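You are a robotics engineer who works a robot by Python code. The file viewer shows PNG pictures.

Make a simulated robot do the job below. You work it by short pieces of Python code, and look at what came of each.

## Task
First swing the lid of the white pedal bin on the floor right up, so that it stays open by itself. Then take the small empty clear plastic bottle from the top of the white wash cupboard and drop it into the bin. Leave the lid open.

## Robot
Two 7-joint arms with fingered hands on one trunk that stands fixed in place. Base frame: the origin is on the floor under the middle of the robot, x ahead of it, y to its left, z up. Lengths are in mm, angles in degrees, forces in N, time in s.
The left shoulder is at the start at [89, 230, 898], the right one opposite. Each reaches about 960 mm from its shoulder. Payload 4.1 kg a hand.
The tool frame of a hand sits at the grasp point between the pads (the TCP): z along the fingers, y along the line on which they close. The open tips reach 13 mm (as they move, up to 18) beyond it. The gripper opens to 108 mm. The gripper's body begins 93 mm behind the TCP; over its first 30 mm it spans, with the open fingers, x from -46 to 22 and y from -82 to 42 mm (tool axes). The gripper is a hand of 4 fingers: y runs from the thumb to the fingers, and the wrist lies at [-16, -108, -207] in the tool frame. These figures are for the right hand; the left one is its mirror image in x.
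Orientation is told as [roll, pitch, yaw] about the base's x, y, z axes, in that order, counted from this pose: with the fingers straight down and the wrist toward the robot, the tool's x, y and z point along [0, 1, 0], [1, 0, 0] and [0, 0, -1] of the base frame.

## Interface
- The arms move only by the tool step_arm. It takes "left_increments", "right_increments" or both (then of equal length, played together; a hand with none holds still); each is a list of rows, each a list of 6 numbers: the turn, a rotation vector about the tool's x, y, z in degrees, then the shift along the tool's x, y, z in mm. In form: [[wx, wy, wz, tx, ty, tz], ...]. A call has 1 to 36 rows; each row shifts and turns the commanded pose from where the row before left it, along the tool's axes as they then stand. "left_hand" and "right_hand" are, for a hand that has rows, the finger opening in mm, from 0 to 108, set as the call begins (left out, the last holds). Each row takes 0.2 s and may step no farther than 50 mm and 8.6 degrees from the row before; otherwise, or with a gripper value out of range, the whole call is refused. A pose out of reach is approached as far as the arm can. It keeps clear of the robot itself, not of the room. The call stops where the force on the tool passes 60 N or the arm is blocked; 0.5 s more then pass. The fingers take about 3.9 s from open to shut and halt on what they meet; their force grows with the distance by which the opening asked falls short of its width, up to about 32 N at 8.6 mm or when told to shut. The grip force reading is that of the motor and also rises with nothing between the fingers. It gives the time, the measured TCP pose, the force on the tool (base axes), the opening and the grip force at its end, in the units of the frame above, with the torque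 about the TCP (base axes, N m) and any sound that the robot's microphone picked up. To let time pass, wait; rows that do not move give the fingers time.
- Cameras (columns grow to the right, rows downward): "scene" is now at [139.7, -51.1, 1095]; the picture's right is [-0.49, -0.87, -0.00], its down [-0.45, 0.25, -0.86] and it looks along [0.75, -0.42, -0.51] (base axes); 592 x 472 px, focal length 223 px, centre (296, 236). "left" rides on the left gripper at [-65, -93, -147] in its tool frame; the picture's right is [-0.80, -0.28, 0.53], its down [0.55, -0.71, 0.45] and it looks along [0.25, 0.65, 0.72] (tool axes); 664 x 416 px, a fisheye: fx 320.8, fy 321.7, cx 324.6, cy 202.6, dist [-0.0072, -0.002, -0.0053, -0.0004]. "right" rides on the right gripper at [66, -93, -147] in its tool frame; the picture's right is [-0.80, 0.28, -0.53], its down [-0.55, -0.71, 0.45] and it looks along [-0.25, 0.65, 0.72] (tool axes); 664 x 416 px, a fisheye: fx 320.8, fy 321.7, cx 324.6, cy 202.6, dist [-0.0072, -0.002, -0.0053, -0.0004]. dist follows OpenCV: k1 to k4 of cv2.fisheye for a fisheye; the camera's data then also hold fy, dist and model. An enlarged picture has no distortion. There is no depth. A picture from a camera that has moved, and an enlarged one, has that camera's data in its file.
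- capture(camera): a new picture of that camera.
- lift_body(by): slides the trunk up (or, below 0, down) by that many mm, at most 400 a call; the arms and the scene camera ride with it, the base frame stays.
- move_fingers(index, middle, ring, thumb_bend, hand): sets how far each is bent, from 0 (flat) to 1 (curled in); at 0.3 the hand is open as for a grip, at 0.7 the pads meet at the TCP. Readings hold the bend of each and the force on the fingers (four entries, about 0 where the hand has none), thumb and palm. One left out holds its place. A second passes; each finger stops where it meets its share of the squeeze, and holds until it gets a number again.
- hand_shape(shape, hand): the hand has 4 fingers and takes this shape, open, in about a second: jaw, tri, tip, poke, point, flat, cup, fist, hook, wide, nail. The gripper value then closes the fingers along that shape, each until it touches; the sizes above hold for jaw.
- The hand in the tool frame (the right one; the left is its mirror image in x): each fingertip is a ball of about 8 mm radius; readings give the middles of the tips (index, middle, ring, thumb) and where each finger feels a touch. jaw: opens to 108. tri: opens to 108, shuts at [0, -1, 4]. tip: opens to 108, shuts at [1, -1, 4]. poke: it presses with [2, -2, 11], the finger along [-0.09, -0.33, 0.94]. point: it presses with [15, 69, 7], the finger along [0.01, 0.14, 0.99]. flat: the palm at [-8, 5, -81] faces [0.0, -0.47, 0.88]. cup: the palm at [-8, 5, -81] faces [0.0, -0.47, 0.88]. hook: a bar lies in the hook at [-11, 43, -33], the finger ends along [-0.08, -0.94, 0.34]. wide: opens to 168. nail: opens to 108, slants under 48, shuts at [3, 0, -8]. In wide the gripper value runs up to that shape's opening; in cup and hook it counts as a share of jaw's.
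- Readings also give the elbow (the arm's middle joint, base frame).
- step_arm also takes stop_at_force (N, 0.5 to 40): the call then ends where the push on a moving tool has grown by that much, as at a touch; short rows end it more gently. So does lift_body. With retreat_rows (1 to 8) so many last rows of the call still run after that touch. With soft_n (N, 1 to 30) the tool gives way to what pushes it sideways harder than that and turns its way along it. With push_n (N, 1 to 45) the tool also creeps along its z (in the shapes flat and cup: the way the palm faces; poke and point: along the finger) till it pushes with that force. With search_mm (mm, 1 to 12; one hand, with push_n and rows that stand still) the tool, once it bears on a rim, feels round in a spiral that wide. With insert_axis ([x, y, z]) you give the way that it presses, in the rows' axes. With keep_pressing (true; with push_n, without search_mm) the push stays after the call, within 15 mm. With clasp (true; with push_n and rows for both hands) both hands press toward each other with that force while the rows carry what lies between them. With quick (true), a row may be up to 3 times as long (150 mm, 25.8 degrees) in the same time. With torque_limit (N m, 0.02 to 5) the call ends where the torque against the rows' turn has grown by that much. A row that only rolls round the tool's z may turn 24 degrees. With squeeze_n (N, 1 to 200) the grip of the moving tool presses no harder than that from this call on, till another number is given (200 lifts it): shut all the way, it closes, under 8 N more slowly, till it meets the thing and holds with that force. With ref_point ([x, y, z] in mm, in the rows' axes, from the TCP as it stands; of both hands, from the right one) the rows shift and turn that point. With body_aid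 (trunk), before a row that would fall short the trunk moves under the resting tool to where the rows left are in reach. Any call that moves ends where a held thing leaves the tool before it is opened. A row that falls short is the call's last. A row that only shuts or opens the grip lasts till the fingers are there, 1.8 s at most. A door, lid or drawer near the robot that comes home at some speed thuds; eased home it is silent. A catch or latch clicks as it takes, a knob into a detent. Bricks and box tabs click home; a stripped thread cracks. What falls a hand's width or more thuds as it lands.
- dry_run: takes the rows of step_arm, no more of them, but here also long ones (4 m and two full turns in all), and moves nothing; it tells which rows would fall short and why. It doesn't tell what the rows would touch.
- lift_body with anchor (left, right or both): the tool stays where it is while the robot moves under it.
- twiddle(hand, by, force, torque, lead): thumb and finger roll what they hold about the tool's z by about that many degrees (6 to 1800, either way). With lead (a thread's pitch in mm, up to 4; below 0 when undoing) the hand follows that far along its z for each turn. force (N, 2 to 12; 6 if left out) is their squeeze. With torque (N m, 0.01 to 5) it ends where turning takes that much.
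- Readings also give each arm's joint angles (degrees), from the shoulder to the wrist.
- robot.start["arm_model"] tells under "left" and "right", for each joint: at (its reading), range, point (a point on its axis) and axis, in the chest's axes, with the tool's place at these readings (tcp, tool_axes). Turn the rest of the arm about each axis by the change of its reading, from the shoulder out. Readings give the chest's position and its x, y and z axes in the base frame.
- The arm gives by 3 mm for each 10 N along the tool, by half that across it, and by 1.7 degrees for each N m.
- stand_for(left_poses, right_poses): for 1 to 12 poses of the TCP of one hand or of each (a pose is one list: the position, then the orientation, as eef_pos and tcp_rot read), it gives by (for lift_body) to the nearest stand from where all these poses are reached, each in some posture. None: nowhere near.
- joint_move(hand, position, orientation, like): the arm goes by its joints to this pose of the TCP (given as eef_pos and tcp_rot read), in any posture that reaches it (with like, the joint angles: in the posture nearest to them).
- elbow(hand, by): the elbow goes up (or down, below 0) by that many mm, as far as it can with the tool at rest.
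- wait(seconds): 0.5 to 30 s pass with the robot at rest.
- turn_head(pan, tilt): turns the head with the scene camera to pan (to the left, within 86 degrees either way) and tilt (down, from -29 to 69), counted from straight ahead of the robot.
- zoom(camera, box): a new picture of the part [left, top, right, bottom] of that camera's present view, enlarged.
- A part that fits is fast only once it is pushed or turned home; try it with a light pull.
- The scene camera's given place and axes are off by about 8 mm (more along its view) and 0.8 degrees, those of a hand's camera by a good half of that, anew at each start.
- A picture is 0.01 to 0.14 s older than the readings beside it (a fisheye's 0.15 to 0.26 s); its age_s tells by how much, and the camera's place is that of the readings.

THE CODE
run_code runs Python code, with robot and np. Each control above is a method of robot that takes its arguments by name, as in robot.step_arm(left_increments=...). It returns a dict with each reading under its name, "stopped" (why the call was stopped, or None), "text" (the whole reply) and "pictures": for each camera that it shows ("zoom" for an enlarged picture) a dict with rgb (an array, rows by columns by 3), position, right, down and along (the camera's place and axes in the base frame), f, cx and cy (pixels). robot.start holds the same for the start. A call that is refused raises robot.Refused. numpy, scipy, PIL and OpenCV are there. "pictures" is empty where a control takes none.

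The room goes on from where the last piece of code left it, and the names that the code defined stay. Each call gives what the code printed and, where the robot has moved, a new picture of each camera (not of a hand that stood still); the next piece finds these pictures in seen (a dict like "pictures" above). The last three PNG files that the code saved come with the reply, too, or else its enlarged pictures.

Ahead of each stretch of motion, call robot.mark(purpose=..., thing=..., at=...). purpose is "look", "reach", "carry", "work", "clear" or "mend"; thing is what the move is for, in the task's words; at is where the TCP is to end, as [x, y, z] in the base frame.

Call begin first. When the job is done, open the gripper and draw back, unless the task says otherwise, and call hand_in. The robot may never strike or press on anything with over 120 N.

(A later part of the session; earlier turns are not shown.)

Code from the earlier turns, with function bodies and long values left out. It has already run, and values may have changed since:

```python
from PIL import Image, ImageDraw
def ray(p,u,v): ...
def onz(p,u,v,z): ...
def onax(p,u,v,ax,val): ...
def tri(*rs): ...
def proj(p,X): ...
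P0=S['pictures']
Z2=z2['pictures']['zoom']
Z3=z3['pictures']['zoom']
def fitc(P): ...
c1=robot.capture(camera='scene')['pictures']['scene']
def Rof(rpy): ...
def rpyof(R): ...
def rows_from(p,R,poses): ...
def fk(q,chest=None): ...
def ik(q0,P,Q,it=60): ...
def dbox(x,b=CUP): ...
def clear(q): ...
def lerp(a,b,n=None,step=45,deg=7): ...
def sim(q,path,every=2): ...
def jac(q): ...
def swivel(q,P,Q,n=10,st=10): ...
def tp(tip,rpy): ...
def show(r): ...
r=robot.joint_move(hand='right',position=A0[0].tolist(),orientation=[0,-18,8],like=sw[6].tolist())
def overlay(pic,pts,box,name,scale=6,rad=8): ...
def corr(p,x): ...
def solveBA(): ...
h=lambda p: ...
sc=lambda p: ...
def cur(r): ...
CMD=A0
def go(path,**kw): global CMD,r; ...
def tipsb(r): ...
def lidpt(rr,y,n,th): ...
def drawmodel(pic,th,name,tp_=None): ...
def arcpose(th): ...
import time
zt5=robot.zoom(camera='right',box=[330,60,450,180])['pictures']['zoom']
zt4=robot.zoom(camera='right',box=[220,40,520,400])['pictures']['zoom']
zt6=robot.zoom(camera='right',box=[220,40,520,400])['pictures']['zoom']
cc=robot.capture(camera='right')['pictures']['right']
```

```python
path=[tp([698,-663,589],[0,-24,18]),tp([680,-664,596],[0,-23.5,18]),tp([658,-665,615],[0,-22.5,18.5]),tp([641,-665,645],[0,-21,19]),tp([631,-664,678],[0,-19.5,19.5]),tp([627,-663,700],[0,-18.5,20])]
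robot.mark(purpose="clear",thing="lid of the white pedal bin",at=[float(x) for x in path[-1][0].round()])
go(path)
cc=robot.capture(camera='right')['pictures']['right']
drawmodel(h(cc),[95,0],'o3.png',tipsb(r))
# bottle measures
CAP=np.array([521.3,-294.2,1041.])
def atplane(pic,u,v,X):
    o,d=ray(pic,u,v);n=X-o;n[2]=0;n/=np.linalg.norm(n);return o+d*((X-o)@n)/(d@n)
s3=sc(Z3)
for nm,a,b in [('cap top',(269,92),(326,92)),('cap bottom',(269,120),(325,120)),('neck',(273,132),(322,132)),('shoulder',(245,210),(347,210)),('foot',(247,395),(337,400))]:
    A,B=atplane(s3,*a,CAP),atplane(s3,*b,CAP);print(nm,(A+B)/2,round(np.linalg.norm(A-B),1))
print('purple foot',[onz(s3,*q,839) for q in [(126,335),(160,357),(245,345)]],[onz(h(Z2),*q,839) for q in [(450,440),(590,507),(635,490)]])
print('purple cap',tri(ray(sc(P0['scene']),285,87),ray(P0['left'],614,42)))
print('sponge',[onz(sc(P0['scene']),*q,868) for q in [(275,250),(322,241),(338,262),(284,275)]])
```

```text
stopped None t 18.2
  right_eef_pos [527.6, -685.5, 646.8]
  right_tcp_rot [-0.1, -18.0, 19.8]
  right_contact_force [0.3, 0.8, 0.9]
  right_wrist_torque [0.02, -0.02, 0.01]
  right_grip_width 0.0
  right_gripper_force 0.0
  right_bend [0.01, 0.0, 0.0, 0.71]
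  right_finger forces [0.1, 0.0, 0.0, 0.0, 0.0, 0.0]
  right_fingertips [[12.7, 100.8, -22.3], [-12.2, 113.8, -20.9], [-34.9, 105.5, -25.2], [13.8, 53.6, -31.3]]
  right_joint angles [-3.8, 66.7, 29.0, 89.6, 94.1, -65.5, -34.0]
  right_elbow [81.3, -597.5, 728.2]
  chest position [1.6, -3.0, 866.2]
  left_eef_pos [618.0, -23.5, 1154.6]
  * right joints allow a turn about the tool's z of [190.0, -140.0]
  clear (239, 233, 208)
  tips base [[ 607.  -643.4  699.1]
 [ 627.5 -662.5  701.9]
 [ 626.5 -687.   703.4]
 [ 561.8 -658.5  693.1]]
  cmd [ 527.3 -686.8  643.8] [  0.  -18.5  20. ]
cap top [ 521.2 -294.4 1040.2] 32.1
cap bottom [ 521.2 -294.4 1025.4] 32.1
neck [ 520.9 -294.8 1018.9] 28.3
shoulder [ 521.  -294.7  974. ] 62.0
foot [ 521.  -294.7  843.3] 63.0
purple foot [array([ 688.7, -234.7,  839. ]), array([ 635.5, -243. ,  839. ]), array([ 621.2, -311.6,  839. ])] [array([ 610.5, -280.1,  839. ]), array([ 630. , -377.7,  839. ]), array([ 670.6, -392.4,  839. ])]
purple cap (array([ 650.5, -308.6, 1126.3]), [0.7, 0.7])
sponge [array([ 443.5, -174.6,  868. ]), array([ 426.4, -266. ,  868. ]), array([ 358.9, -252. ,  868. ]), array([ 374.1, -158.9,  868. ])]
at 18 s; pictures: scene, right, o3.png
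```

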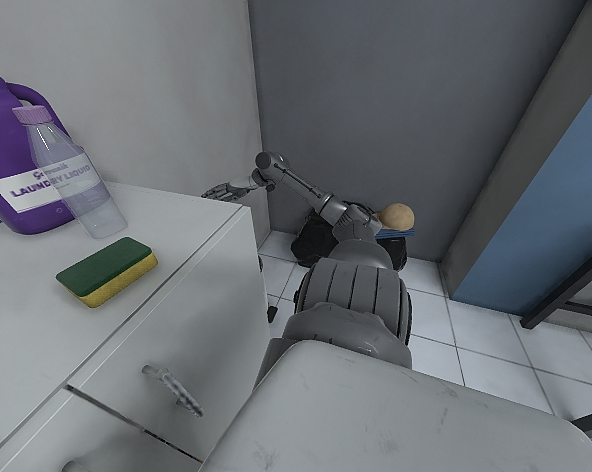

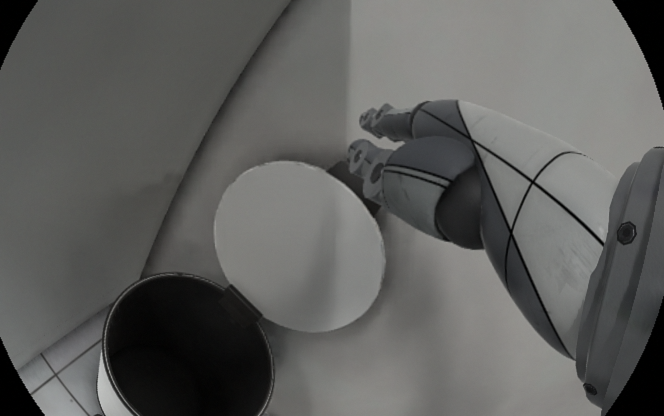

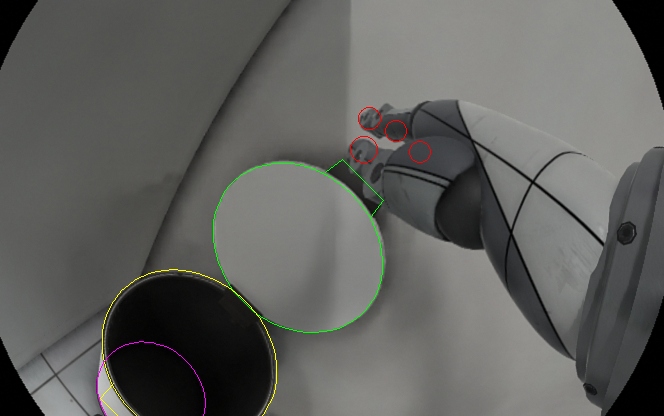

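```python
from scipy.interpolate import CubicSpline, PchipInterpolator
def spline(way,step=42,ease=(3,4)):
    W=np.array([np.r_[w[0],w[1]] for w in way],float)
    s=np.r_[0,np.cumsum(np.linalg.norm(np.diff(W[:,:3],axis=0),axis=1))]
    cs=CubicSpline(s,W[:,:3],bc_type='natural');po=PchipInterpolator(s,W[:,3:])
    ss=np.linspace(0,s[-1],600);L=np.r_[0,np.cumsum(np.linalg.norm(np.diff(cs(ss),axis=0),axis=1))]
    n=1
    while True:
        k=np.arange(n);w=np.minimum(1,np.minimum((k+1)/(ease[0]+1),(n-k)/(ease[1]+1)))
        if L[-1]/w.sum()*w.max()<=step and n>=2 and L[-1]/w.sum()<=step*1.01:break
        n+=1
    u=np.interp(np.cumsum(w)/w.sum()*L[-1],L,ss)
    return [(cs(x),Rof(po(x))) for x in u]
G=[0,0,30]
way=[(CMD[0],rpyof(CMD[1])),([512,-675,800],[0,-13,21]),([495,-620,970],[0,-7,24]),([490,-510,1078],[0,-3,27]),([503,-380,1106],[0,-0.5,29.5]),([521.3,-294.2,1078],G)]
path=spline(way);print(len(path))
q=sim(r['right_joint angles'],path,2)
print(robot.dry_run(right_increments=rows_from(*CMD,path))['text'])
```

```text
21
0 [ 526.3 -686.4  654.1] [ -3.  67.  29.  89.  95. -66. -34.] 0.1 elb [  82. -600.  731.] (238, 234, 210)
2 [ 521.4 -684.   705.4] [ -3.  72.  31.  90.  96. -70. -30.] 0.0 elb [  84. -610.  762.] (237, 237, 207)
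4 [ 513.3 -676.8  787.2] [ -1.  80.  34.  90. 100. -76. -24.] 0.0 elb [  92. -621.  816.] (233, 239, 207)
6 [ 505.  -661.5  867.9] [  3.  88.  34.  88. 105. -82. -20.] 0.1 elb [ 102. -623.  875.] (226, 246, 232)
8 [ 497.3 -633.5  945. ] [ 10.  98.  28.  85. 112. -85. -17.] 0.2 elb [ 108. -615.  943.] (229, 263, 273)
10 [ 491.5 -588.6 1013.8] [ 11. 117.  16.  81. 131. -79. -20.] 0.1 elb [  90. -577. 1052.] (241, 312, 317)
12 [ 489.6 -526.7 1068.1] [  4. 128.  22.  79. 141. -79. -19.] 0.0 elb [  91. -536. 1112.] (244, 343, 358)
14 [ 493.7 -451.5 1101. ] [  0. 136.  27.  80. 146. -79. -15.] 0.0 elb [  98. -498. 1150.] (245, 364, 390)
16 [ 504.7 -370.4 1104.5] [ -2. 142.  30.  84. 150. -74.  -9.] 0.0 elb [ 105. -464. 1177.] (246, 379, 396)
18 [ 516.1 -316.5 1087.4] [ -4. 146.  31.  90. 151. -67.  -5.] 0.0 elb [ 111. -443. 1190.] (246, 382, 379)
20 [ 521.3 -294.2 1078. ] [ -5. 147.  33.  92. 151. -65.  -3.] 0.3 elb [ 115. -436. 1194.] (246, 381, 370)
every row is in reach
right fingertips at the last pose, as now bent (base frame): [[604.0, -230.0, 1099.0], [627.0, -246.0, 1098.0], [632.0, -270.0, 1103.0], [562.0, -254.0, 1108.0]]
at 18 s; pictures: scene
```

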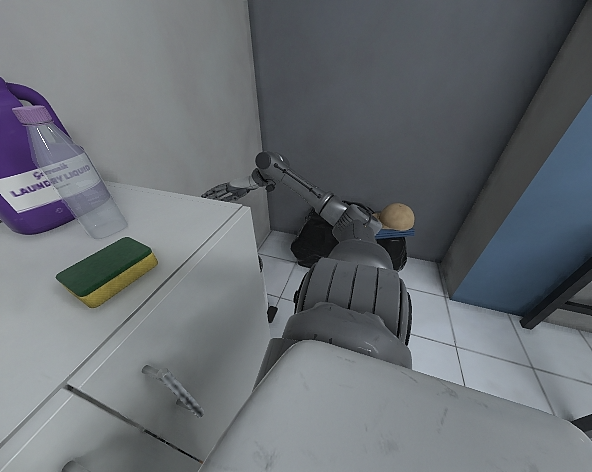

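```python
robot.mark(purpose="reach",thing="small empty clear plastic bottle",at=[521.3,-294.2,1035.])
r=robot.hand_shape(shape='tri',hand='right');print(r['right_fingertips'])
go(path,right_hand=68)
hc=robot.capture(camera='right')['pictures']['right']
uv=proj(h(hc),CAP)[0];print(uv)
zb1=robot.zoom(camera='right',box=[int(uv[0]-70),int(uv[1]-90),int(uv[0]+110),int(uv[1]+90)])['pictures']['zoom']
def drawcap(pic,name,tp_,C=None):
    C=CAP if C is None else C
    im=Image.fromarray(pic['rgb']);d=ImageDraw.Draw(im);a=np.linspace(0,2*np.pi,40)
    for dz in (0,-16): d.line([tuple(x) for x in proj(pic,[C+[16*np.cos(t),16*np.sin(t),dz] for t in a])],fill=(0,255,0))
    for X,(u,v) in zip(tp_,proj(pic,tp_)):
        rr=8*pic['f']/np.linalg.norm(X-pic['position']);d.ellipse([u-rr,v-rr,u+rr,v+rr],outline=(255,0,0))
    im.save(name)
drawcap(h(zb1),'o1.png',tipsb(r))
zb2=robot.zoom(camera='scene',box=[0,20,150,140])['pictures']['zoom']
drawcap(sc(zb2),'o2.png',tipsb(r))
```

```text
[[9.9, 62.0, 2.9], [-10.2, 62.2, 3.8], [-26.8, -7.0, -53.9], [-5.8, -54.3, 5.2]]
stopped None t 24.3
  right_eef_pos [523.0, -291.7, 1078.5]
  right_tcp_rot [0.1, 0.4, 30.0]
  right_contact_force [-0.9, 0.7, 0.9]
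  right_wrist_torque [0.0, -0.02, 0.07]
  right_grip_width 67.2
  right_gripper_force 0.2
  right_bend [0.45, 0.45, 0.95, 0.46]
  right_finger forces [0.0, 0.0, 0.0, 0.1, 0.1, 0.1]
  right_fingertips [[8.6, 41.2, 4.3], [-10.1, 42.5, 3.8], [-26.4, -8.0, -59.8], [-3.7, -41.5, 4.0]]
  right_joint angles [-16.6, 137.8, 54.7, 93.8, 136.1, -71.9, 8.5]
  right_elbow [142.8, -478.4, 1157.1]
  chest position [3.5, -1.5, 867.4]
  left_eef_pos [617.8, -23.5, 1154.7]
  * right joints allow a turn about the tool's z of [80.0, -60.0]
  clear (246, 344, 373)
  tips base [[ 554.3 -263.7 1073.9]
 [ 564.8 -279.2 1074.4]
 [ 529.7 -318.4 1138.3]
 [ 488.9 -315.7 1074.8]]
  cmd [ 521.3 -294.2 1078. ] [ 0.  0. 30.]
[296.9 274.6]
at 24 s; pictures: scene, right, o1.png, o2.png
```

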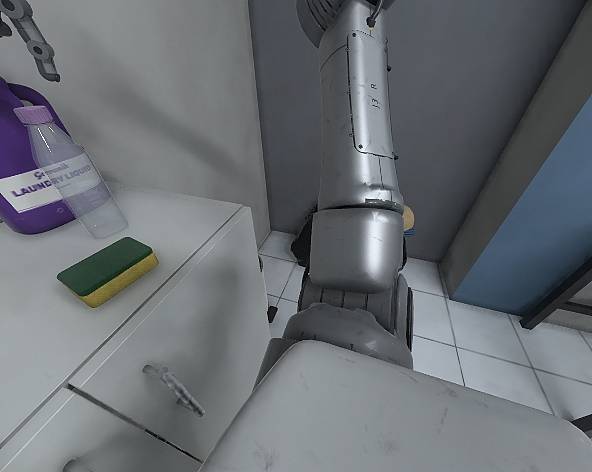

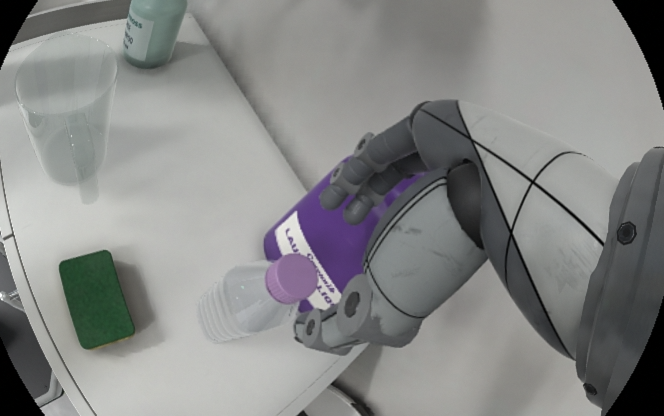

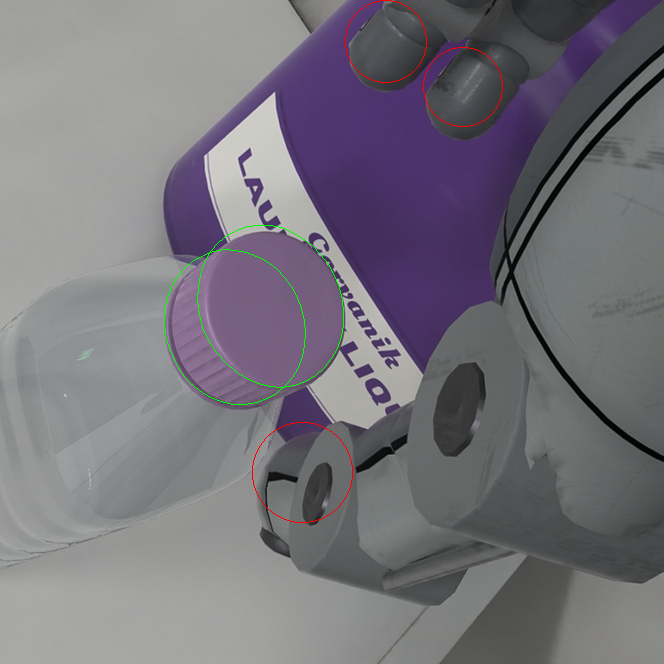

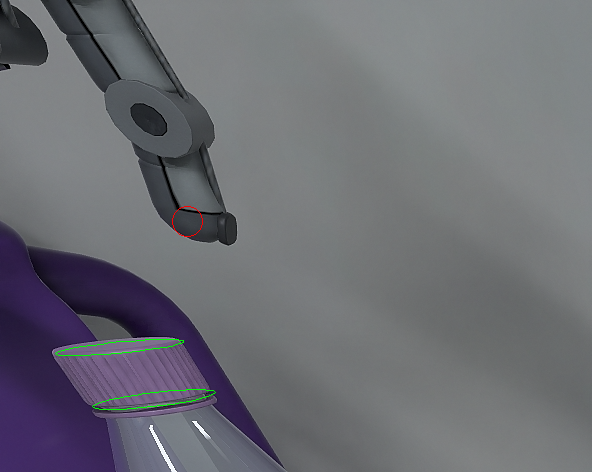

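```python
CMD=cur(r)
GP=np.array([520.7,-293.6,1036.]);Q=Rof(G)
robot.mark(purpose="reach",thing="small empty clear plastic bottle",at=GP.tolist())
go([(GP+[1,0.8,31],Q),(GP+[0,0,16],Q),(GP+[0,0,5],Q),(GP,Q)])
assert r['stopped'] is None and np.linalg.norm(np.array(r['right_eef_pos'])-GP)<3.5
go([(GP,Q)],right_hand=0,squeeze_n=10)
zb1=robot.zoom(camera='right',box=[230,170,410,350])['pictures']['zoom']
drawcap(h(zb1),'o1.png',tipsb(r))
zb2=robot.zoom(camera='scene',box=[0,50,150,170])['pictures']['zoom']
drawcap(sc(zb2),'o2.png',tipsb(r))
```

```text
stopped None t 25.5
  right_eef_pos [520.8, -293.8, 1034.5]
  right_tcp_rot [0.1, -0.1, 30.0]
  right_contact_force [-0.3, -0.2, -0.4]
  right_wrist_torque [0.01, -0.02, -0.03]
  right_grip_width 67.2
  right_gripper_force 0.0
  right_bend [0.45, 0.45, 0.95, 0.46]
  right_finger forces [0.1, 0.0, 0.0, 0.1, 0.1, 0.0]
  right_fingertips [[8.6, 41.2, 4.3], [-10.1, 42.5, 3.8], [-26.4, -8.0, -59.8], [-3.7, -41.5, 4.0]]
  right_joint angles [-16.1, 134.0, 52.2, 102.5, 132.6, -66.4, 11.4]
  right_elbow [136.9, -499.1, 1140.2]
  chest position [3.6, -1.7, 867.4]
  left_eef_pos [617.8, -23.6, 1154.7]
  * right joints allow a turn about the tool's z of [90.0, -80.0]
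  clear (246, 328, 329)
  tips base [[ 552.2 -265.7 1030.3]
 [ 562.7 -281.3 1030.8]
 [ 527.  -320.8 1094.2]
 [ 486.7 -317.7 1030.4]]
  cmd [ 520.7 -293.6 1036. ] [ 0.  0. 30.]
stopped None t 28.0
  right_eef_pos [520.9, -293.7, 1034.4]
  right_tcp_rot [0.1, -0.1, 30.0]
  right_contact_force [-0.5, -0.7, 0.5]
  right_wrist_torque [0.0, -0.03, 0.02]
  right_grip_width 23.3
  right_gripper_force 10.1
  right_bend [0.63, 0.62, 0.98, 0.6]
  right_finger forces [3.9, 4.3, 0.1, 0.0, 8.7, 0.1]
  right_fingertips [[9.8, 16.6, 3.4], [-10.5, 18.5, 3.6], [-27.5, -8.1, -65.4], [-0.3, -21.2, 2.8]]
  right_joint angles [-16.1, 134.0, 52.2, 102.5, 132.6, -66.4, 11.3]
  right_elbow [136.9, -499.1, 1140.2]
  chest position [3.6, -1.6, 867.4]
  left_eef_pos [617.8, -23.5, 1154.6]
  * left_mean force [-0.02, 0.01, 0.1]
  * right_mean force [-0.03, -0.18, 0.14]
  * right_touch [[6.8, 12.6, 4.7], [-8.4, 12.5, 4.1], None, [-0.6, -14.6, 2.9]]
  * right joints allow a turn about the tool's z of [90.0, -80.0]
  clear (246, 328, 329)
  tips base [[ 530.4 -276.9 1031. ]
 [ 542.2 -293.5 1030.8]
 [ 527.6 -321.7 1099.7]
 [ 502.7 -304.6 1031.6]]
  cmd [ 520.7 -293.6 1036. ] [ 0.  0. 30.]
at 28 s; pictures: scene, right, o1.png, o2.png
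```

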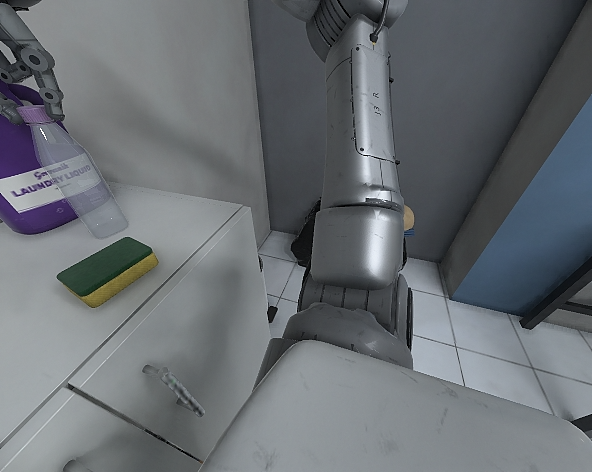

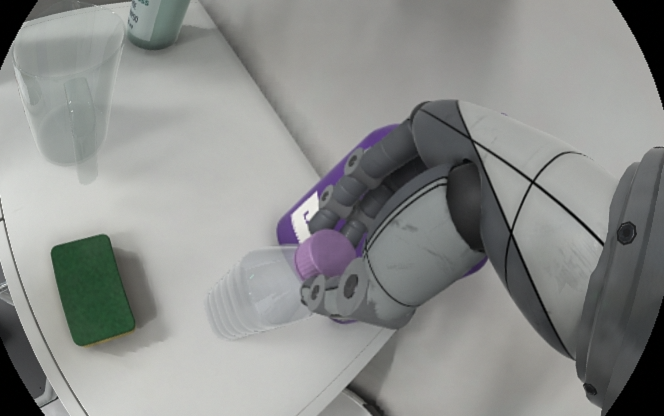

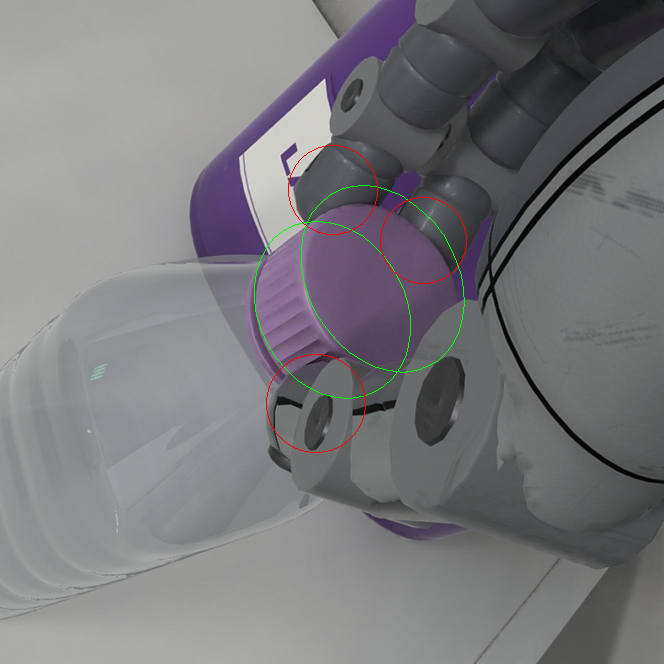

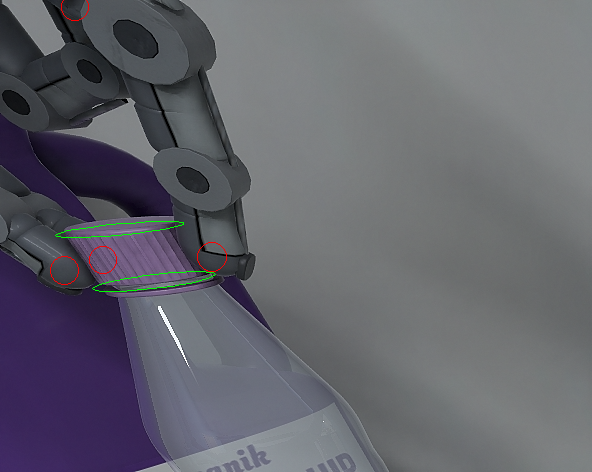

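```python
way=[(GP,G),([518,-300,1070],G),([510,-350,1096],G),([506,-440,1097],G),([512,-535,1068],G),([528,-615,975],[0,0,29]),([548,-662,800],[0,-1,27]),([558,-671,600],[0,-3,25]),([560,-672,425],[0,-4,24])]
path=spline(way,step=40,ease=(4,4));print(len(path))
CUP=(np.array([306,-450,0]),np.array([760,200,840]))
def dbox(x): return np.linalg.norm(np.maximum(0,np.maximum(CUP[0]-x,x-CUP[1])))
q=sim(r['right_joint angles'],path,2)
print(robot.dry_run(right_increments=rows_from(*CMD,path))['text'])
```

```text
29
0 [ 520.2 -294.  1043.7] [-17. 135.  53. 101. 133. -67.  10.] 0.2 elb [ 139. -498. 1142.] (241, 342, 351)
2 [ 516.5 -307.2 1078.7] [-16. 136.  54.  94. 136. -73.   7.] 0.0 elb [ 139. -491. 1149.] (241, 352, 386)
4 [ 507.8 -372.3 1099.2] [-16. 133.  54.  86. 136. -80.   0.] 0.0 elb [ 133. -507. 1135.] (241, 347, 406)
6 [ 506.2 -449.4 1095.6] [-18. 130.  53.  78. 135. -85.  -9.] 0.0 elb [ 132. -523. 1118.] (241, 336, 403)
8 [ 510.7 -523.5 1074.2] [-22. 128.  52.  70. 134. -88. -20.] 0.0 elb [ 138. -534. 1104.] (241, 324, 386)
10 [ 519.8 -582.5 1025.9] [-28. 125.  51.  66. 134. -86. -28.] 0.0 elb [ 143. -547. 1085.] (240, 309, 354)
12 [ 530.2 -622.1  960.3] [-34. 122.  49.  66. 135. -80. -34.] 0.0 elb [ 143. -560. 1063.] (239, 296, 311)
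14 [ 539.5 -646.9  887.6] [-41. 120.  46.  68. 138. -71. -39.] 0.1 elb [ 143. -571. 1044.] (238, 280, 266)
16 [ 547.  -660.6  811.7] [-50. 120.  44.  70. 143. -61. -45.] 0.1 elb [ 149. -576. 1031.] (234, 261, 228)
18 [ 552.6 -667.5  734.8] [-62. 122.  44.  70. 151. -52. -54.] 0.1 elb [ 167. -575. 1020.] (222, 238, 205)
20 [ 556.3 -670.3  657.4] [-66. 127.  41.  67. 164. -44. -67.] 68.8 elb [ 195. -563. 1020.] (208, 219, 197)
22 [ 558.4 -671.2  580. ] [-66. 127.  45.  68. 164. -37. -75.] 200.7 elb [ 198. -561. 1023.] (207, 216, 183)
24 [ 559.5 -671.6  502.5] [-66. 126.  49.  72. 164. -29. -83.] 324.1 elb [ 192. -563. 1023.] (211, 213, 167)
26 [ 559.9 -671.9  448.2] [-66. 124.  53.  77. 164. -22. -90.] 413.7 elb [ 183. -568. 1021.] (215, 209, 155)
28 [ 560. -672.  425.] [-66. 123.  54.  79. 164. -19. -93.] 454.7 elb [ 176. -571. 1020.] (218, 207, 149)
right hand would fall short: row 21, 22, 23, 24, 25, 26, 27, 28, 29 (row 21: joint 1, 5 at its end (1 is at the shoulder); short by 26.0 mm and 0.0 degrees; another posture of the arm reaches the last pose; with body_aid the robot looks for a place from which the rows are in reach)
right fingertips at the last pose, as now bent (base frame): [[572.0, -658.0, 422.0], [581.0, -675.0, 422.0], [561.0, -703.0, 489.0], [541.0, -683.0, 420.0]]
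at 28 s; pictures: scene
```

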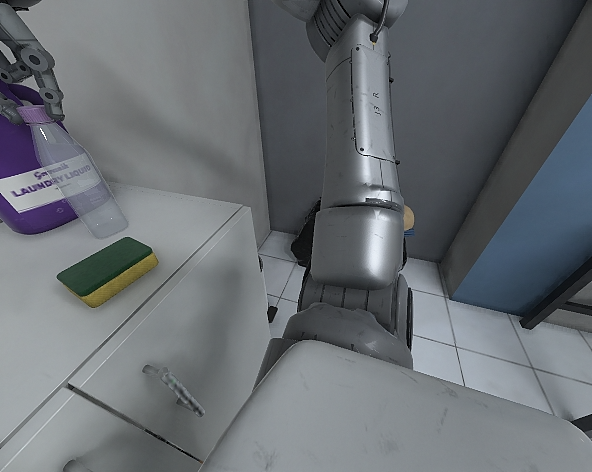

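```python
q0=np.array(r['right_joint angles'])
sw=swivel(q0,GP,Rof(G),n=8,st=-10)
for k,qq in enumerate(sw): print(k,qq.round(),fk(qq)[2][3].round(),clear(qq))
for k in (3,5,7):
    print('--',k);qe=sim(sw[k],path,4)
# joint-move alternative
qa=q0
for P,Q in path[:9]: qa,_=ik(qa,P,Q)
qb,e=ik([0,70,15,65,100,-60,-45],np.array([558,-671,600.]),Rof([0,-3,25]));print(qa,qb,e)
for s in np.linspace(0,1,11):
    qq=qa+(qb-qa)*s;pp,RR,pts=fk(qq);print(round(s,1),pp.round(),rpyof(RR).round(),(pp+RR@[0,0,195]).round(),pts[3].round(),clear(qq))
_=sim(qb,path[-7:],1)
```

```text
0 [-16. 134.  52. 102. 133. -66.  11.] [ 136. -502. 1139.] (241, 339, 344)
1 [-22. 133.  59. 102. 130. -68.  13.] [ 147. -509. 1129.] (241, 329, 343)
2 [-27. 131.  66. 102. 127. -70.  15.] [ 156. -516. 1118.] (240, 319, 343)
3 [-33. 130.  74. 102. 124. -72.  16.] [ 163. -522. 1109.] (239, 310, 343)
4 [-39. 130.  81. 103. 122. -74.  18.] [ 171. -526. 1099.] (237, 301, 343)
5 [-45. 129.  88. 103. 120. -76.  19.] [ 178. -530. 1090.] (235, 291, 343)
6 [-51. 129.  96. 103. 118. -78.  20.] [ 186. -533. 1081.] (232, 282, 343)
7 [-57. 129. 103. 103. 116. -80.  21.] [ 193. -536. 1073.] (228, 272, 343)
8 [-63. 130. 110. 103. 114. -82.  22.] [ 201. -538. 1063.] (222, 262, 343)
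-- 3
0 [ 520.2 -294.  1043.7] [-33. 131.  74. 101. 125. -73.  16.] 0.1 elb [ 164. -519. 1111.] (239, 312, 351)
4 [ 507.8 -372.3 1099.2] [-31. 129.  76.  87. 128. -85.   5.] 0.0 elb [ 155. -524. 1109.] (241, 317, 406)
8 [ 510.7 -523.5 1074.2] [-36. 125.  74.  70. 126. -92. -16.] 0.0 elb [ 150. -546. 1082.] (240, 304, 386)
12 [ 530.2 -622.1  960.3] [-48. 120.  68.  67. 129. -82. -31.] 0.0 elb [ 146. -569. 1046.] (238, 286, 311)
16 [ 547.  -660.6  811.7] [-63. 118.  62.  71. 137. -63. -42.] 0.0 elb [ 144. -583. 1017.] (233, 258, 228)
20 [ 556.3 -670.3  657.4] [-66. 127.  41.  67. 164. -44. -67.] 68.8 elb [ 195. -563. 1020.] (208, 219, 197)
24 [ 559.5 -671.6  502.5] [-66. 126.  49.  72. 164. -29. -83.] 324.1 elb [ 192. -563. 1023.] (211, 213, 167)
28 [ 560. -672.  425.] [-66. 123.  54.  79. 164. -19. -93.] 454.7 elb [ 176. -571. 1020.] (218, 207, 149)
-- 5
0 [ 520.2 -294.  1043.7] [-45. 130.  89. 101. 120. -77.  19.] 0.1 elb [ 179. -528. 1093.] (235, 293, 351)
4 [ 507.8 -372.3 1099.2] [-42. 129.  91.  87. 123. -89.   7.] 0.0 elb [ 169. -531. 1094.] (238, 300, 406)
8 [ 510.7 -523.5 1074.2] [-47. 124.  89.  71. 122. -94. -14.] 0.0 elb [ 158. -552. 1070.] (238, 292, 386)
12 [ 530.2 -622.1  960.3] [-60. 119.  83.  67. 125. -84. -30.] 0.0 elb [ 148. -574. 1036.] (237, 279, 311)
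16 [ 547.  -660.6  811.7] [-66. 118.  65.  71. 136. -63. -42.] 0.2 elb [ 144. -584. 1015.] (233, 258, 228)
20 [ 556.3 -670.3  657.4] [-66. 127.  41.  67. 164. -44. -67.] 68.8 elb [ 195. -563. 1020.] (208, 219, 197)
24 [ 559.5 -671.6  502.5] [-66. 126.  49.  72. 164. -29. -83.] 324.1 elb [ 192. -563. 1023.] (211, 213, 167)
28 [ 560. -672.  425.] [-66. 123.  54.  79. 164. -19. -93.] 454.7 elb [ 176. -571. 1020.] (218, 207, 149)
-- 7
0 [ 520.2 -294.  1043.7] [-57. 130. 103. 102. 116. -81.  21.] 0.1 elb [ 195. -534. 1075.] (228, 273, 351)
4 [ 507.8 -372.3 1099.2] [-54. 129. 105.  88. 119. -92.  10.] 0.0 elb [ 184. -536. 1079.] (232, 282, 406)
8 [ 510.7 -523.5 1074.2] [-59. 124. 104.  71. 118. -97. -12.] 0.0 elb [ 167. -556. 1058.] (234, 279, 386)
12 [ 530.2 -622.1  960.3] [-66. 119.  91.  67. 123. -85. -29.] 0.2 elb [ 150. -575. 1031.] (235, 276, 311)
16 [ 547.  -660.6  811.7] [-66. 118.  65.  71. 136. -63. -42.] 0.2 elb [ 144. -584. 1015.] (233, 258, 228)
20 [ 556.3 -670.3  657.4] [-66. 127.  41.  67. 164. -44. -67.] 68.8 elb [ 195. -563. 1020.] (208, 219, 197)
24 [ 559.5 -671.6  502.5] [-66. 126.  49.  72. 164. -29. -83.] 324.1 elb [ 192. -563. 1023.] (211, 213, 167)
28 [ 560. -672.  425.] [-66. 123.  54.  79. 164. -19. -93.] 454.7 elb [ 176. -571. 1020.] (218, 207, 149)
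[-21.9 127.6  52.1  69.8 134.3 -87.8 -19.6] [  9.7  75.1   3.   81.3  95.1 -65.7 -34.3] 0.004090534581840845
0.0 [ 511. -523. 1074.] [-0. -0. 30.] [ 511. -523.  879.] [ 138. -534. 1104.] (241, 324, 386)
0.1 [ 503. -577. 1047.] [-1. -2. 26.] [ 510. -577.  852.] [ 122. -555. 1079.] (242, 319, 367)
0.2 [ 497. -625. 1012.] [-1. -3. 23.] [ 507. -624.  817.] [ 110. -574. 1052.] (241, 313, 347)
0.3 [ 491. -665.  970.] [-1. -4. 20.] [ 504. -664.  775.] [ 100. -591. 1021.] (241, 306, 327)
0.4 [ 489. -696.  922.] [-1. -4. 18.] [ 502. -695.  728.] [  95. -604.  988.] (239, 296, 308)
0.5 [ 490. -718.  870.] [-0. -4. 17.] [ 503. -716.  676.] [  93. -614.  954.] (236, 285, 289)
0.6 [ 495. -730.  815.] [-0. -4. 17.] [ 507. -727.  621.] [  95. -620.  918.] (229, 272, 272)
0.7 [ 504. -731.  759.] [ 0. -3. 17.] [ 515. -728.  564.] [ 100. -623.  882.] (222, 259, 256)
0.8 [ 518. -722.  703.] [ 0. -3. 19.] [ 528. -718.  509.] [ 110. -622.  846.] (213, 244, 243)
0.9 [ 536. -702.  650.] [ 0. -3. 22.] [ 545. -697.  455.] [ 123. -617.  811.] (204, 229, 228)
1.0 [ 558. -671.  600.] [-0. -3. 25.] [ 567. -667.  405.] [ 139. -608.  778.] (193, 209, 204)
0 [ 558.4 -671.2  580. ] [  9.  74.   2.  81.  94. -64. -35.] 0.0 elb [ 139. -606.  767.] (192, 207, 204)
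1 [ 559.1 -671.4  541.2] [  9.  70.   1.  78.  93. -62. -38.] 0.0 elb [ 141. -599.  747.] (190, 203, 204)
2 [ 559.5 -671.6  502.5] [  9.  67.  -1.  76.  92. -60. -41.] 0.0 elb [ 145. -591.  727.] (186, 196, 204)
3 [ 559.7 -671.8  471.5] [ 10.  65.  -2.  73.  91. -58. -44.] 0.0 elb [ 150. -584.  712.] (181, 189, 204)
4 [ 559.9 -671.9  448.2] [ 11.  63.  -3.  70.  90. -57. -46.] 0.0 elb [ 155. -577.  701.] (177, 183, 204)
5 [ 560.  -672.   432.7] [ 11.  61.  -3.  68.  90. -57. -48.] 0.0 elb [ 159. -573.  694.] (173, 179, 204)
6 [ 560. -672.  425.] [ 12.  61.  -3.  67.  90. -57. -49.] 0.1 elb [ 161. -570.  690.] (171, 176, 203)
at 28 s; pictures: none, as the robot has not moved
```

```python
way=[(GP,G),([518,-300,1068],G),([510,-350,1092],G),([506,-440,1094],[0,0,29]),([507,-545,1066],[0,-1,28])]
path=spline(way,step=40,ease=(4,2));print(len(path))
OV=(np.array([560,-671,590.]),Rof([0,-3,25]))
qb,e=ik(qb,*OV)
robot.mark(purpose="carry",thing="small empty clear plastic bottle",at=[563.,-671.,395.])
go(path)
assert r['stopped'] is None and r['right_grip_width']>18 and r['right_finger forces'][4]>4
r=robot.joint_move(hand='right',position=OV[0].tolist(),orientation=[0,-3,25],like=qb.tolist())
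show(r);CMD=OV
cc=robot.capture(camera='right')['pictures']['right']
drawmodel(h(cc),[95,0],'o3.png',np.vstack([tipsb(r),cur(r)[0]+cur(r)[1]@[0,0,195]]))
```

```text
11
stopped None t 30.7
  right_eef_pos [507.0, -546.9, 1066.1]
  right_tcp_rot [0.2, -0.8, 28.0]
  right_contact_force [-0.5, 1.3, 0.4]
  right_wrist_torque [-0.03, -0.01, 0.02]
  right_grip_width 22.0
  right_gripper_force 9.5
  right_bend [0.63, 0.63, 1.0, 0.6]
  right_finger forces [4.4, 4.8, 0.1, 0.0, 9.1, 0.0]
  right_fingertips [[9.6, 17.2, 3.8], [-8.9, 17.9, 4.0], [-26.6, -4.0, -71.7], [-0.3, -21.2, 2.8]]
  right_joint angles [-19.1, 125.3, 49.5, 70.5, 132.7, -87.6, -19.5]
  right_elbow [126.2, -540.4, 1097.2]
  chest position [3.0, -2.4, 865.8]
  left_eef_pos [617.9, -23.4, 1154.7]
  * right_touch [[6.4, 11.8, 4.3], [-7.9, 12.6, 4.8], None, [-1.2, -16.5, 3.2]]
  * right joints allow a turn about the tool's z of [130.0, -40.0]
  clear (241, 324, 383)
  tips base [[ 517.7 -530.3 1062.6]
 [ 527.  -546.3 1062.3]
 [ 515.2 -573.  1137.6]
 [ 488.5 -557.1 1063. ]]
  cmd [ 507. -545. 1066.] [ 0. -1. 28.]
stopped None t 32.9
  right_eef_pos [560.1, -671.7, 589.6]
  right_tcp_rot [0.2, -2.9, 25.1]
  right_contact_force [0.1, 1.2, 0.1]
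  right_wrist_torque [-0.02, -0.02, 0.03]
  right_grip_width 22.4
  right_gripper_force 10.2
  right_bend [0.63, 0.63, 1.0, 0.6]
  right_finger forces [4.2, 4.7, 0.1, 0.0, 8.9, 0.0]
  right_fingertips [[9.6, 17.2, 3.8], [-8.9, 17.9, 4.0], [-26.6, -4.0, -71.7], [-0.3, -21.2, 2.8]]
  right_joint angles [9.4, 74.2, 3.3, 81.2, 94.4, -65.8, -34.8]
  right_elbow [138.1, -605.2, 773.6]
  chest position [3.1, -2.8, 865.6]
  left_eef_pos [617.7, -23.5, 1154.8]
  * right_touch [[7.0, 11.9, 3.5], [-8.4, 12.1, 3.3], None, [-0.9, -15.6, 2.9]]
  clear (193, 209, 204)
  tips base [[ 571.8 -655.6  586.7]
 [ 580.2 -672.1  586.5]
 [ 564.6 -699.2  660.9]
 [ 541.2 -680.9  585.7]]
at 33 s; pictures: scene, right, o3.png
```

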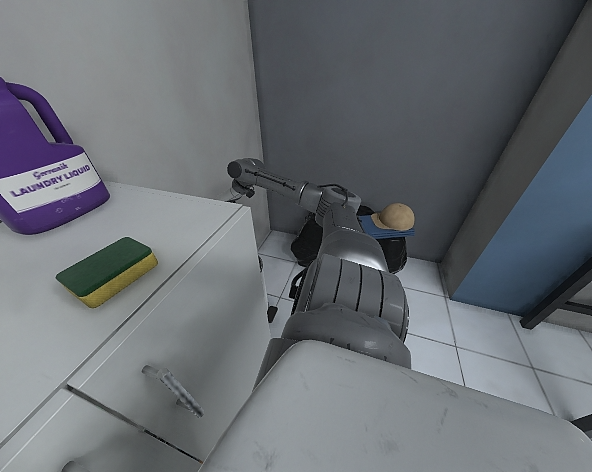

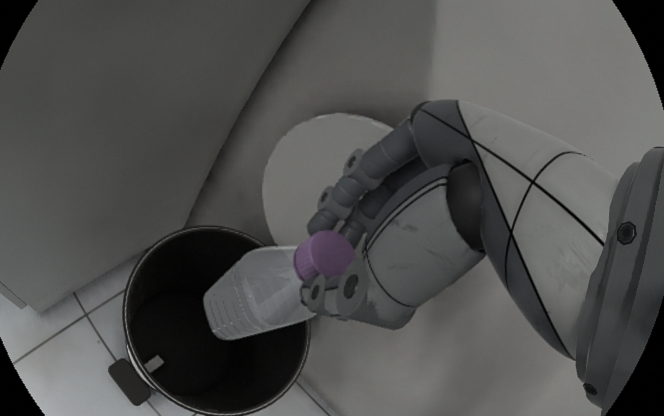

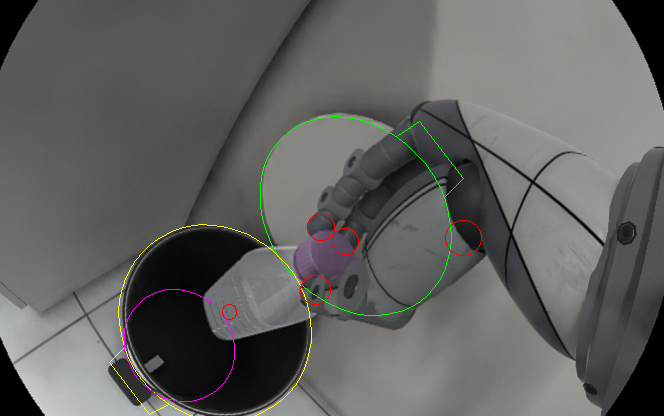

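```python
path=spline([(OV[0],[0,-3,25]),([561,-671,490],[0,-3.5,24.5]),([562,-671,390],[0,-4,24])],step=40,ease=(2,2))
q=sim(r['right_joint angles'],path,3)
t=robot.dry_run(right_increments=rows_from(*CMD,path))['text'];print(t)
assert t.startswith('every row') and min(clear(q))>130
robot.mark(purpose="carry",thing="small empty clear plastic bottle",at=[562.,-671.,390.])
go(path)
assert r['stopped'] is None
Image.fromarray(robot.capture(camera='right')['pictures']['right']['rgb']).save('o1.png')
robot.mark(purpose="clear",thing="small empty clear plastic bottle",at=[562.,-671.,390.])
go([CMD],right_hand=65)
```

```text
0 [ 560.1 -671.   578.9] [ 10.  73.   2.  80.  94. -65. -36.] 0.0 elb [ 142. -604.  764.] (190, 206, 204)
3 [ 561. -671.  490.] [ 10.  66.  -1.  74.  91. -60. -42.] 0.0 elb [ 149. -587.  719.] (182, 192, 203)
6 [ 561.9 -671.   401.1] [ 13.  58.  -4.  63.  90. -56. -52.] 0.0 elb [ 171. -561.  679.] (161, 165, 203)
7 [ 562. -671.  390.] [ 14.  57.  -4.  61.  90. -56. -54.] 0.0 elb [ 175. -557.  674.] (157, 161, 203)
every row is in reach
right fingertips at the last pose, as now bent (base frame): [[574.0, -655.0, 387.0], [582.0, -672.0, 387.0], [565.0, -699.0, 460.0], [543.0, -681.0, 385.0]]
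stopped None t 35.8
  right_eef_pos [561.1, -671.3, 390.5]
  right_tcp_rot [-0.1, -3.7, 24.2]
  right_contact_force [0.8, 0.0, 0.2]
  right_wrist_torque [-0.01, 0.0, 0.02]
  right_grip_width 22.0
  right_gripper_force 10.2
  right_bend [0.63, 0.62, 1.0, 0.6]
  right_finger forces [4.5, 4.5, 0.0, 0.1, 9.0, 0.1]
  right_fingertips [[9.6, 17.2, 3.8], [-8.9, 17.9, 4.0], [-26.6, -4.0, -71.7], [-0.3, -21.2, 2.8]]
  right_joint angles [13.0, 57.5, -3.0, 62.4, 88.8, -56.3, -53.2]
  right_elbow [170.8, -556.3, 674.8]
  chest position [3.3, -2.6, 865.5]
  left_eef_pos [617.9, -23.5, 1154.7]
  * right_touch [[7.5, 11.9, 4.9], [-6.6, 12.7, 3.2], None, [-1.1, -15.7, 2.9]]
  * right joints allow a turn about the tool's z of [170.0, -20.0]
  clear (160, 163, 203)
  tips base [[ 573.  -655.4  387.8]
 [ 581.3 -672.   387.7]
 [ 564.1 -699.   461.8]
 [ 542.1 -680.2  386.3]]
  cmd [ 562. -671.  390.] [ 0. -4. 24.]
stopped None t 37.5
  right_eef_pos [561.1, -671.3, 390.6]
  right_tcp_rot [-0.1, -3.7, 24.2]
  right_contact_force [-1.1, 1.0, 0.4]
  right_wrist_torque [-0.03, 0.03, -0.01]
  right_grip_width 64.9
  right_gripper_force 0.0
  right_bend [0.46, 0.46, 0.95, 0.46]
  right_finger forces [0.1, 0.0, 0.0, 0.0, 0.1, 0.1]
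  right_fingertips [[9.8, 40.2, 5.1], [-9.0, 40.2, 5.3], [-26.7, -6.7, -60.0], [-4.4, -41.4, 3.1]]
  right_joint angles [13.0, 57.5, -3.0, 62.4, 88.8, -56.3, -53.2]
  right_elbow [170.8, -556.3, 674.8]
  chest position [3.3, -2.6, 865.6]
  left_eef_pos [617.9, -23.5, 1154.7]
  * left_mean force [0.11, -0.1, 0.21]
  * right_mean force [0.2, 0.0, -0.21]
  * right joints allow a turn about the tool's z of [170.0, -20.0]
  * heard thud
  clear (160, 163, 203)
  tips base [[ 594.  -645.8  388.1]
 [ 601.7 -662.9  387.9]
 [ 562.4 -699.9  450.1]
 [ 525.4 -692.2  384.8]]
  cmd [ 562. -671.  390.] [ 0. -4. 24.]
at 38 s; pictures: scene, right, o1.png
```

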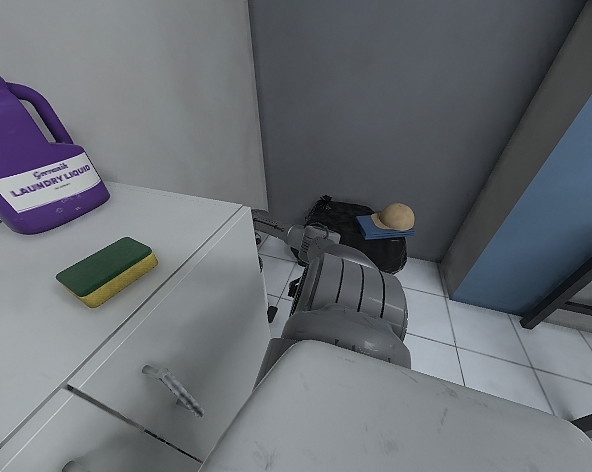

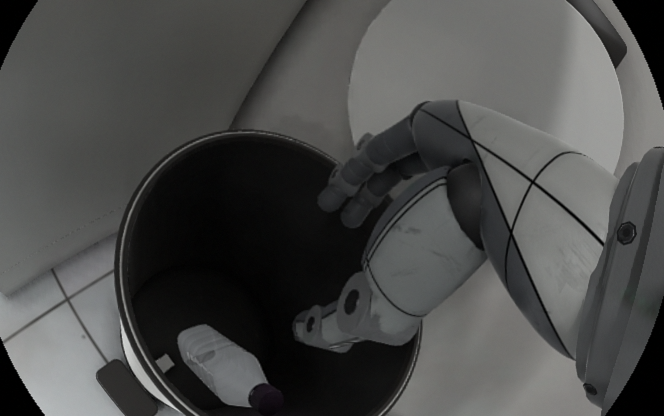

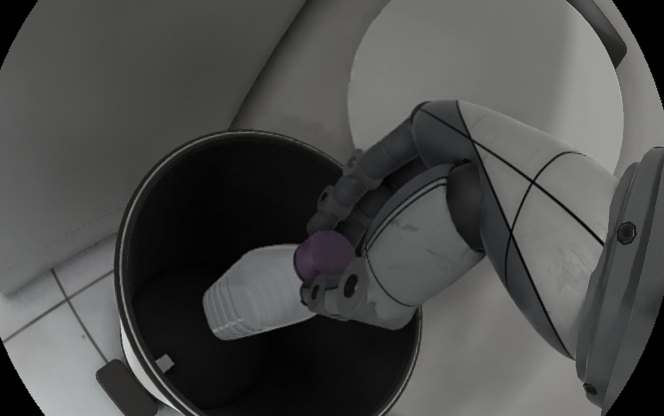

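```python
path=spline([(CMD[0],[0,-4,24]),([548,-670,510],[0,-2,23]),([490,-665,690],[0,0,20])],step=42,ease=(2,2))
robot.mark(purpose="clear",thing="white pedal bin",at=[490.,-665.,690.])
go(path,right_hand=108)
cc=robot.capture(camera='right')['pictures']['right']
drawmodel(h(cc),[95,0],'o3.png')
zf=robot.zoom(camera='right',box=[110,100,420,410])['pictures']['zoom'];Image.fromarray(zf['rgb']).save('o1.png')
c2=robot.capture(camera='scene')['pictures']['scene']
Image.fromarray(np.hstack([c1['rgb'][60:330,:270],c2['rgb'][60:330,:270]])).save('o2.png')
```

```text
stopped None t 40.6
  right_eef_pos [490.2, -665.5, 689.2]
  right_tcp_rot [-0.2, -0.2, 20.1]
  right_contact_force [-0.5, 0.0, 0.2]
  right_wrist_torque [0.03, -0.01, 0.03]
  right_grip_width 105.7
  right_gripper_force 0.1
  right_bend [0.3, 0.3, 0.95, 0.31]
  right_finger forces [0.0, 0.1, 0.1, 0.0, 0.0, 0.1]
  right_fingertips [[10.6, 60.6, 3.9], [-9.4, 60.6, 4.3], [-26.7, -6.7, -60.0], [-6.7, -61.0, 2.4]]
  right_joint angles [-11.2, 83.1, 24.9, 96.4, 97.4, -69.4, -20.4]
  right_elbow [68.4, -620.7, 831.0]
  chest position [2.8, -2.7, 866.3]
  left_eef_pos [617.9, -23.5, 1154.7]
  * right joints allow a turn about the tool's z of [180.0, -150.0]
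  clear (240, 234, 184)
  tips base [[ 543.5 -634.7  685.5]
 [ 550.4 -653.5  685.1]
 [ 492.8 -692.8  749.3]
 [ 435.2 -692.8  686.6]]
  cmd [ 490. -665.  690.] [ 0.  0. 20.]
at 41 s; pictures: scene, right, o3.png, o1.png, o2.png
```

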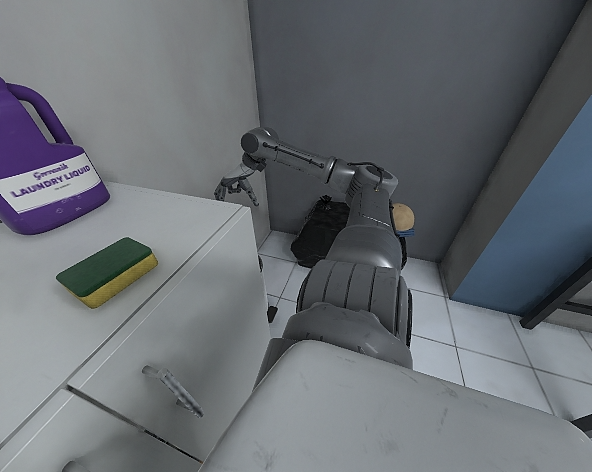

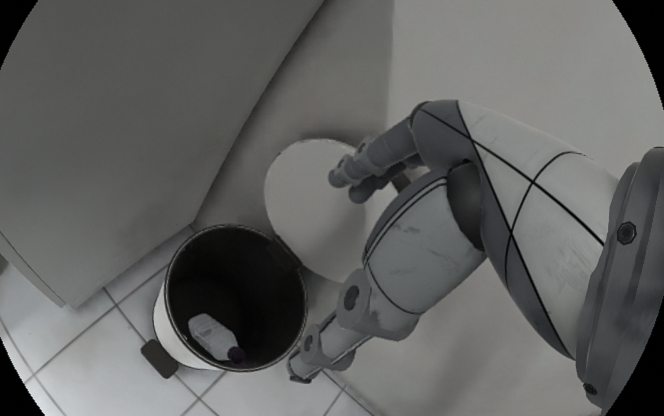

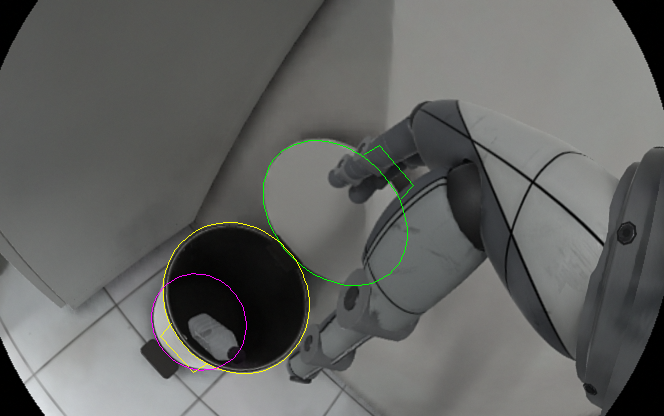

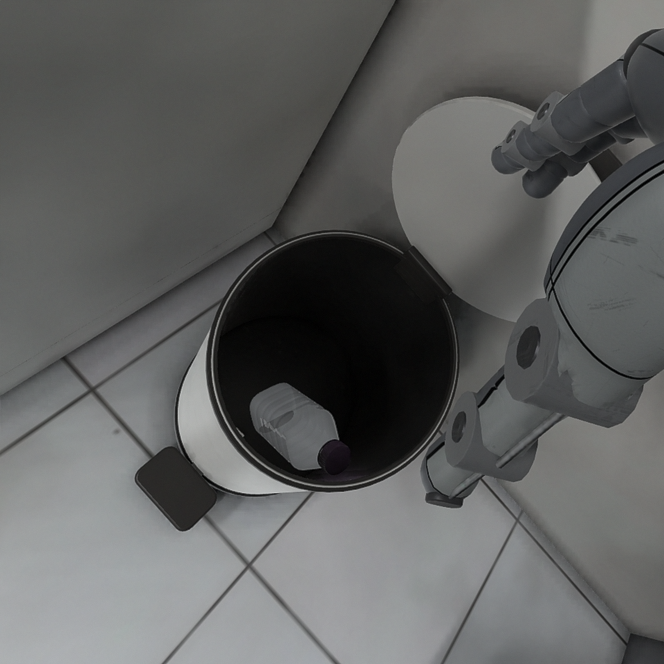

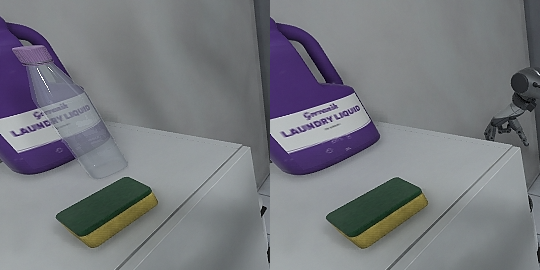

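Request:
hand_in()

```text
Handed in.
```

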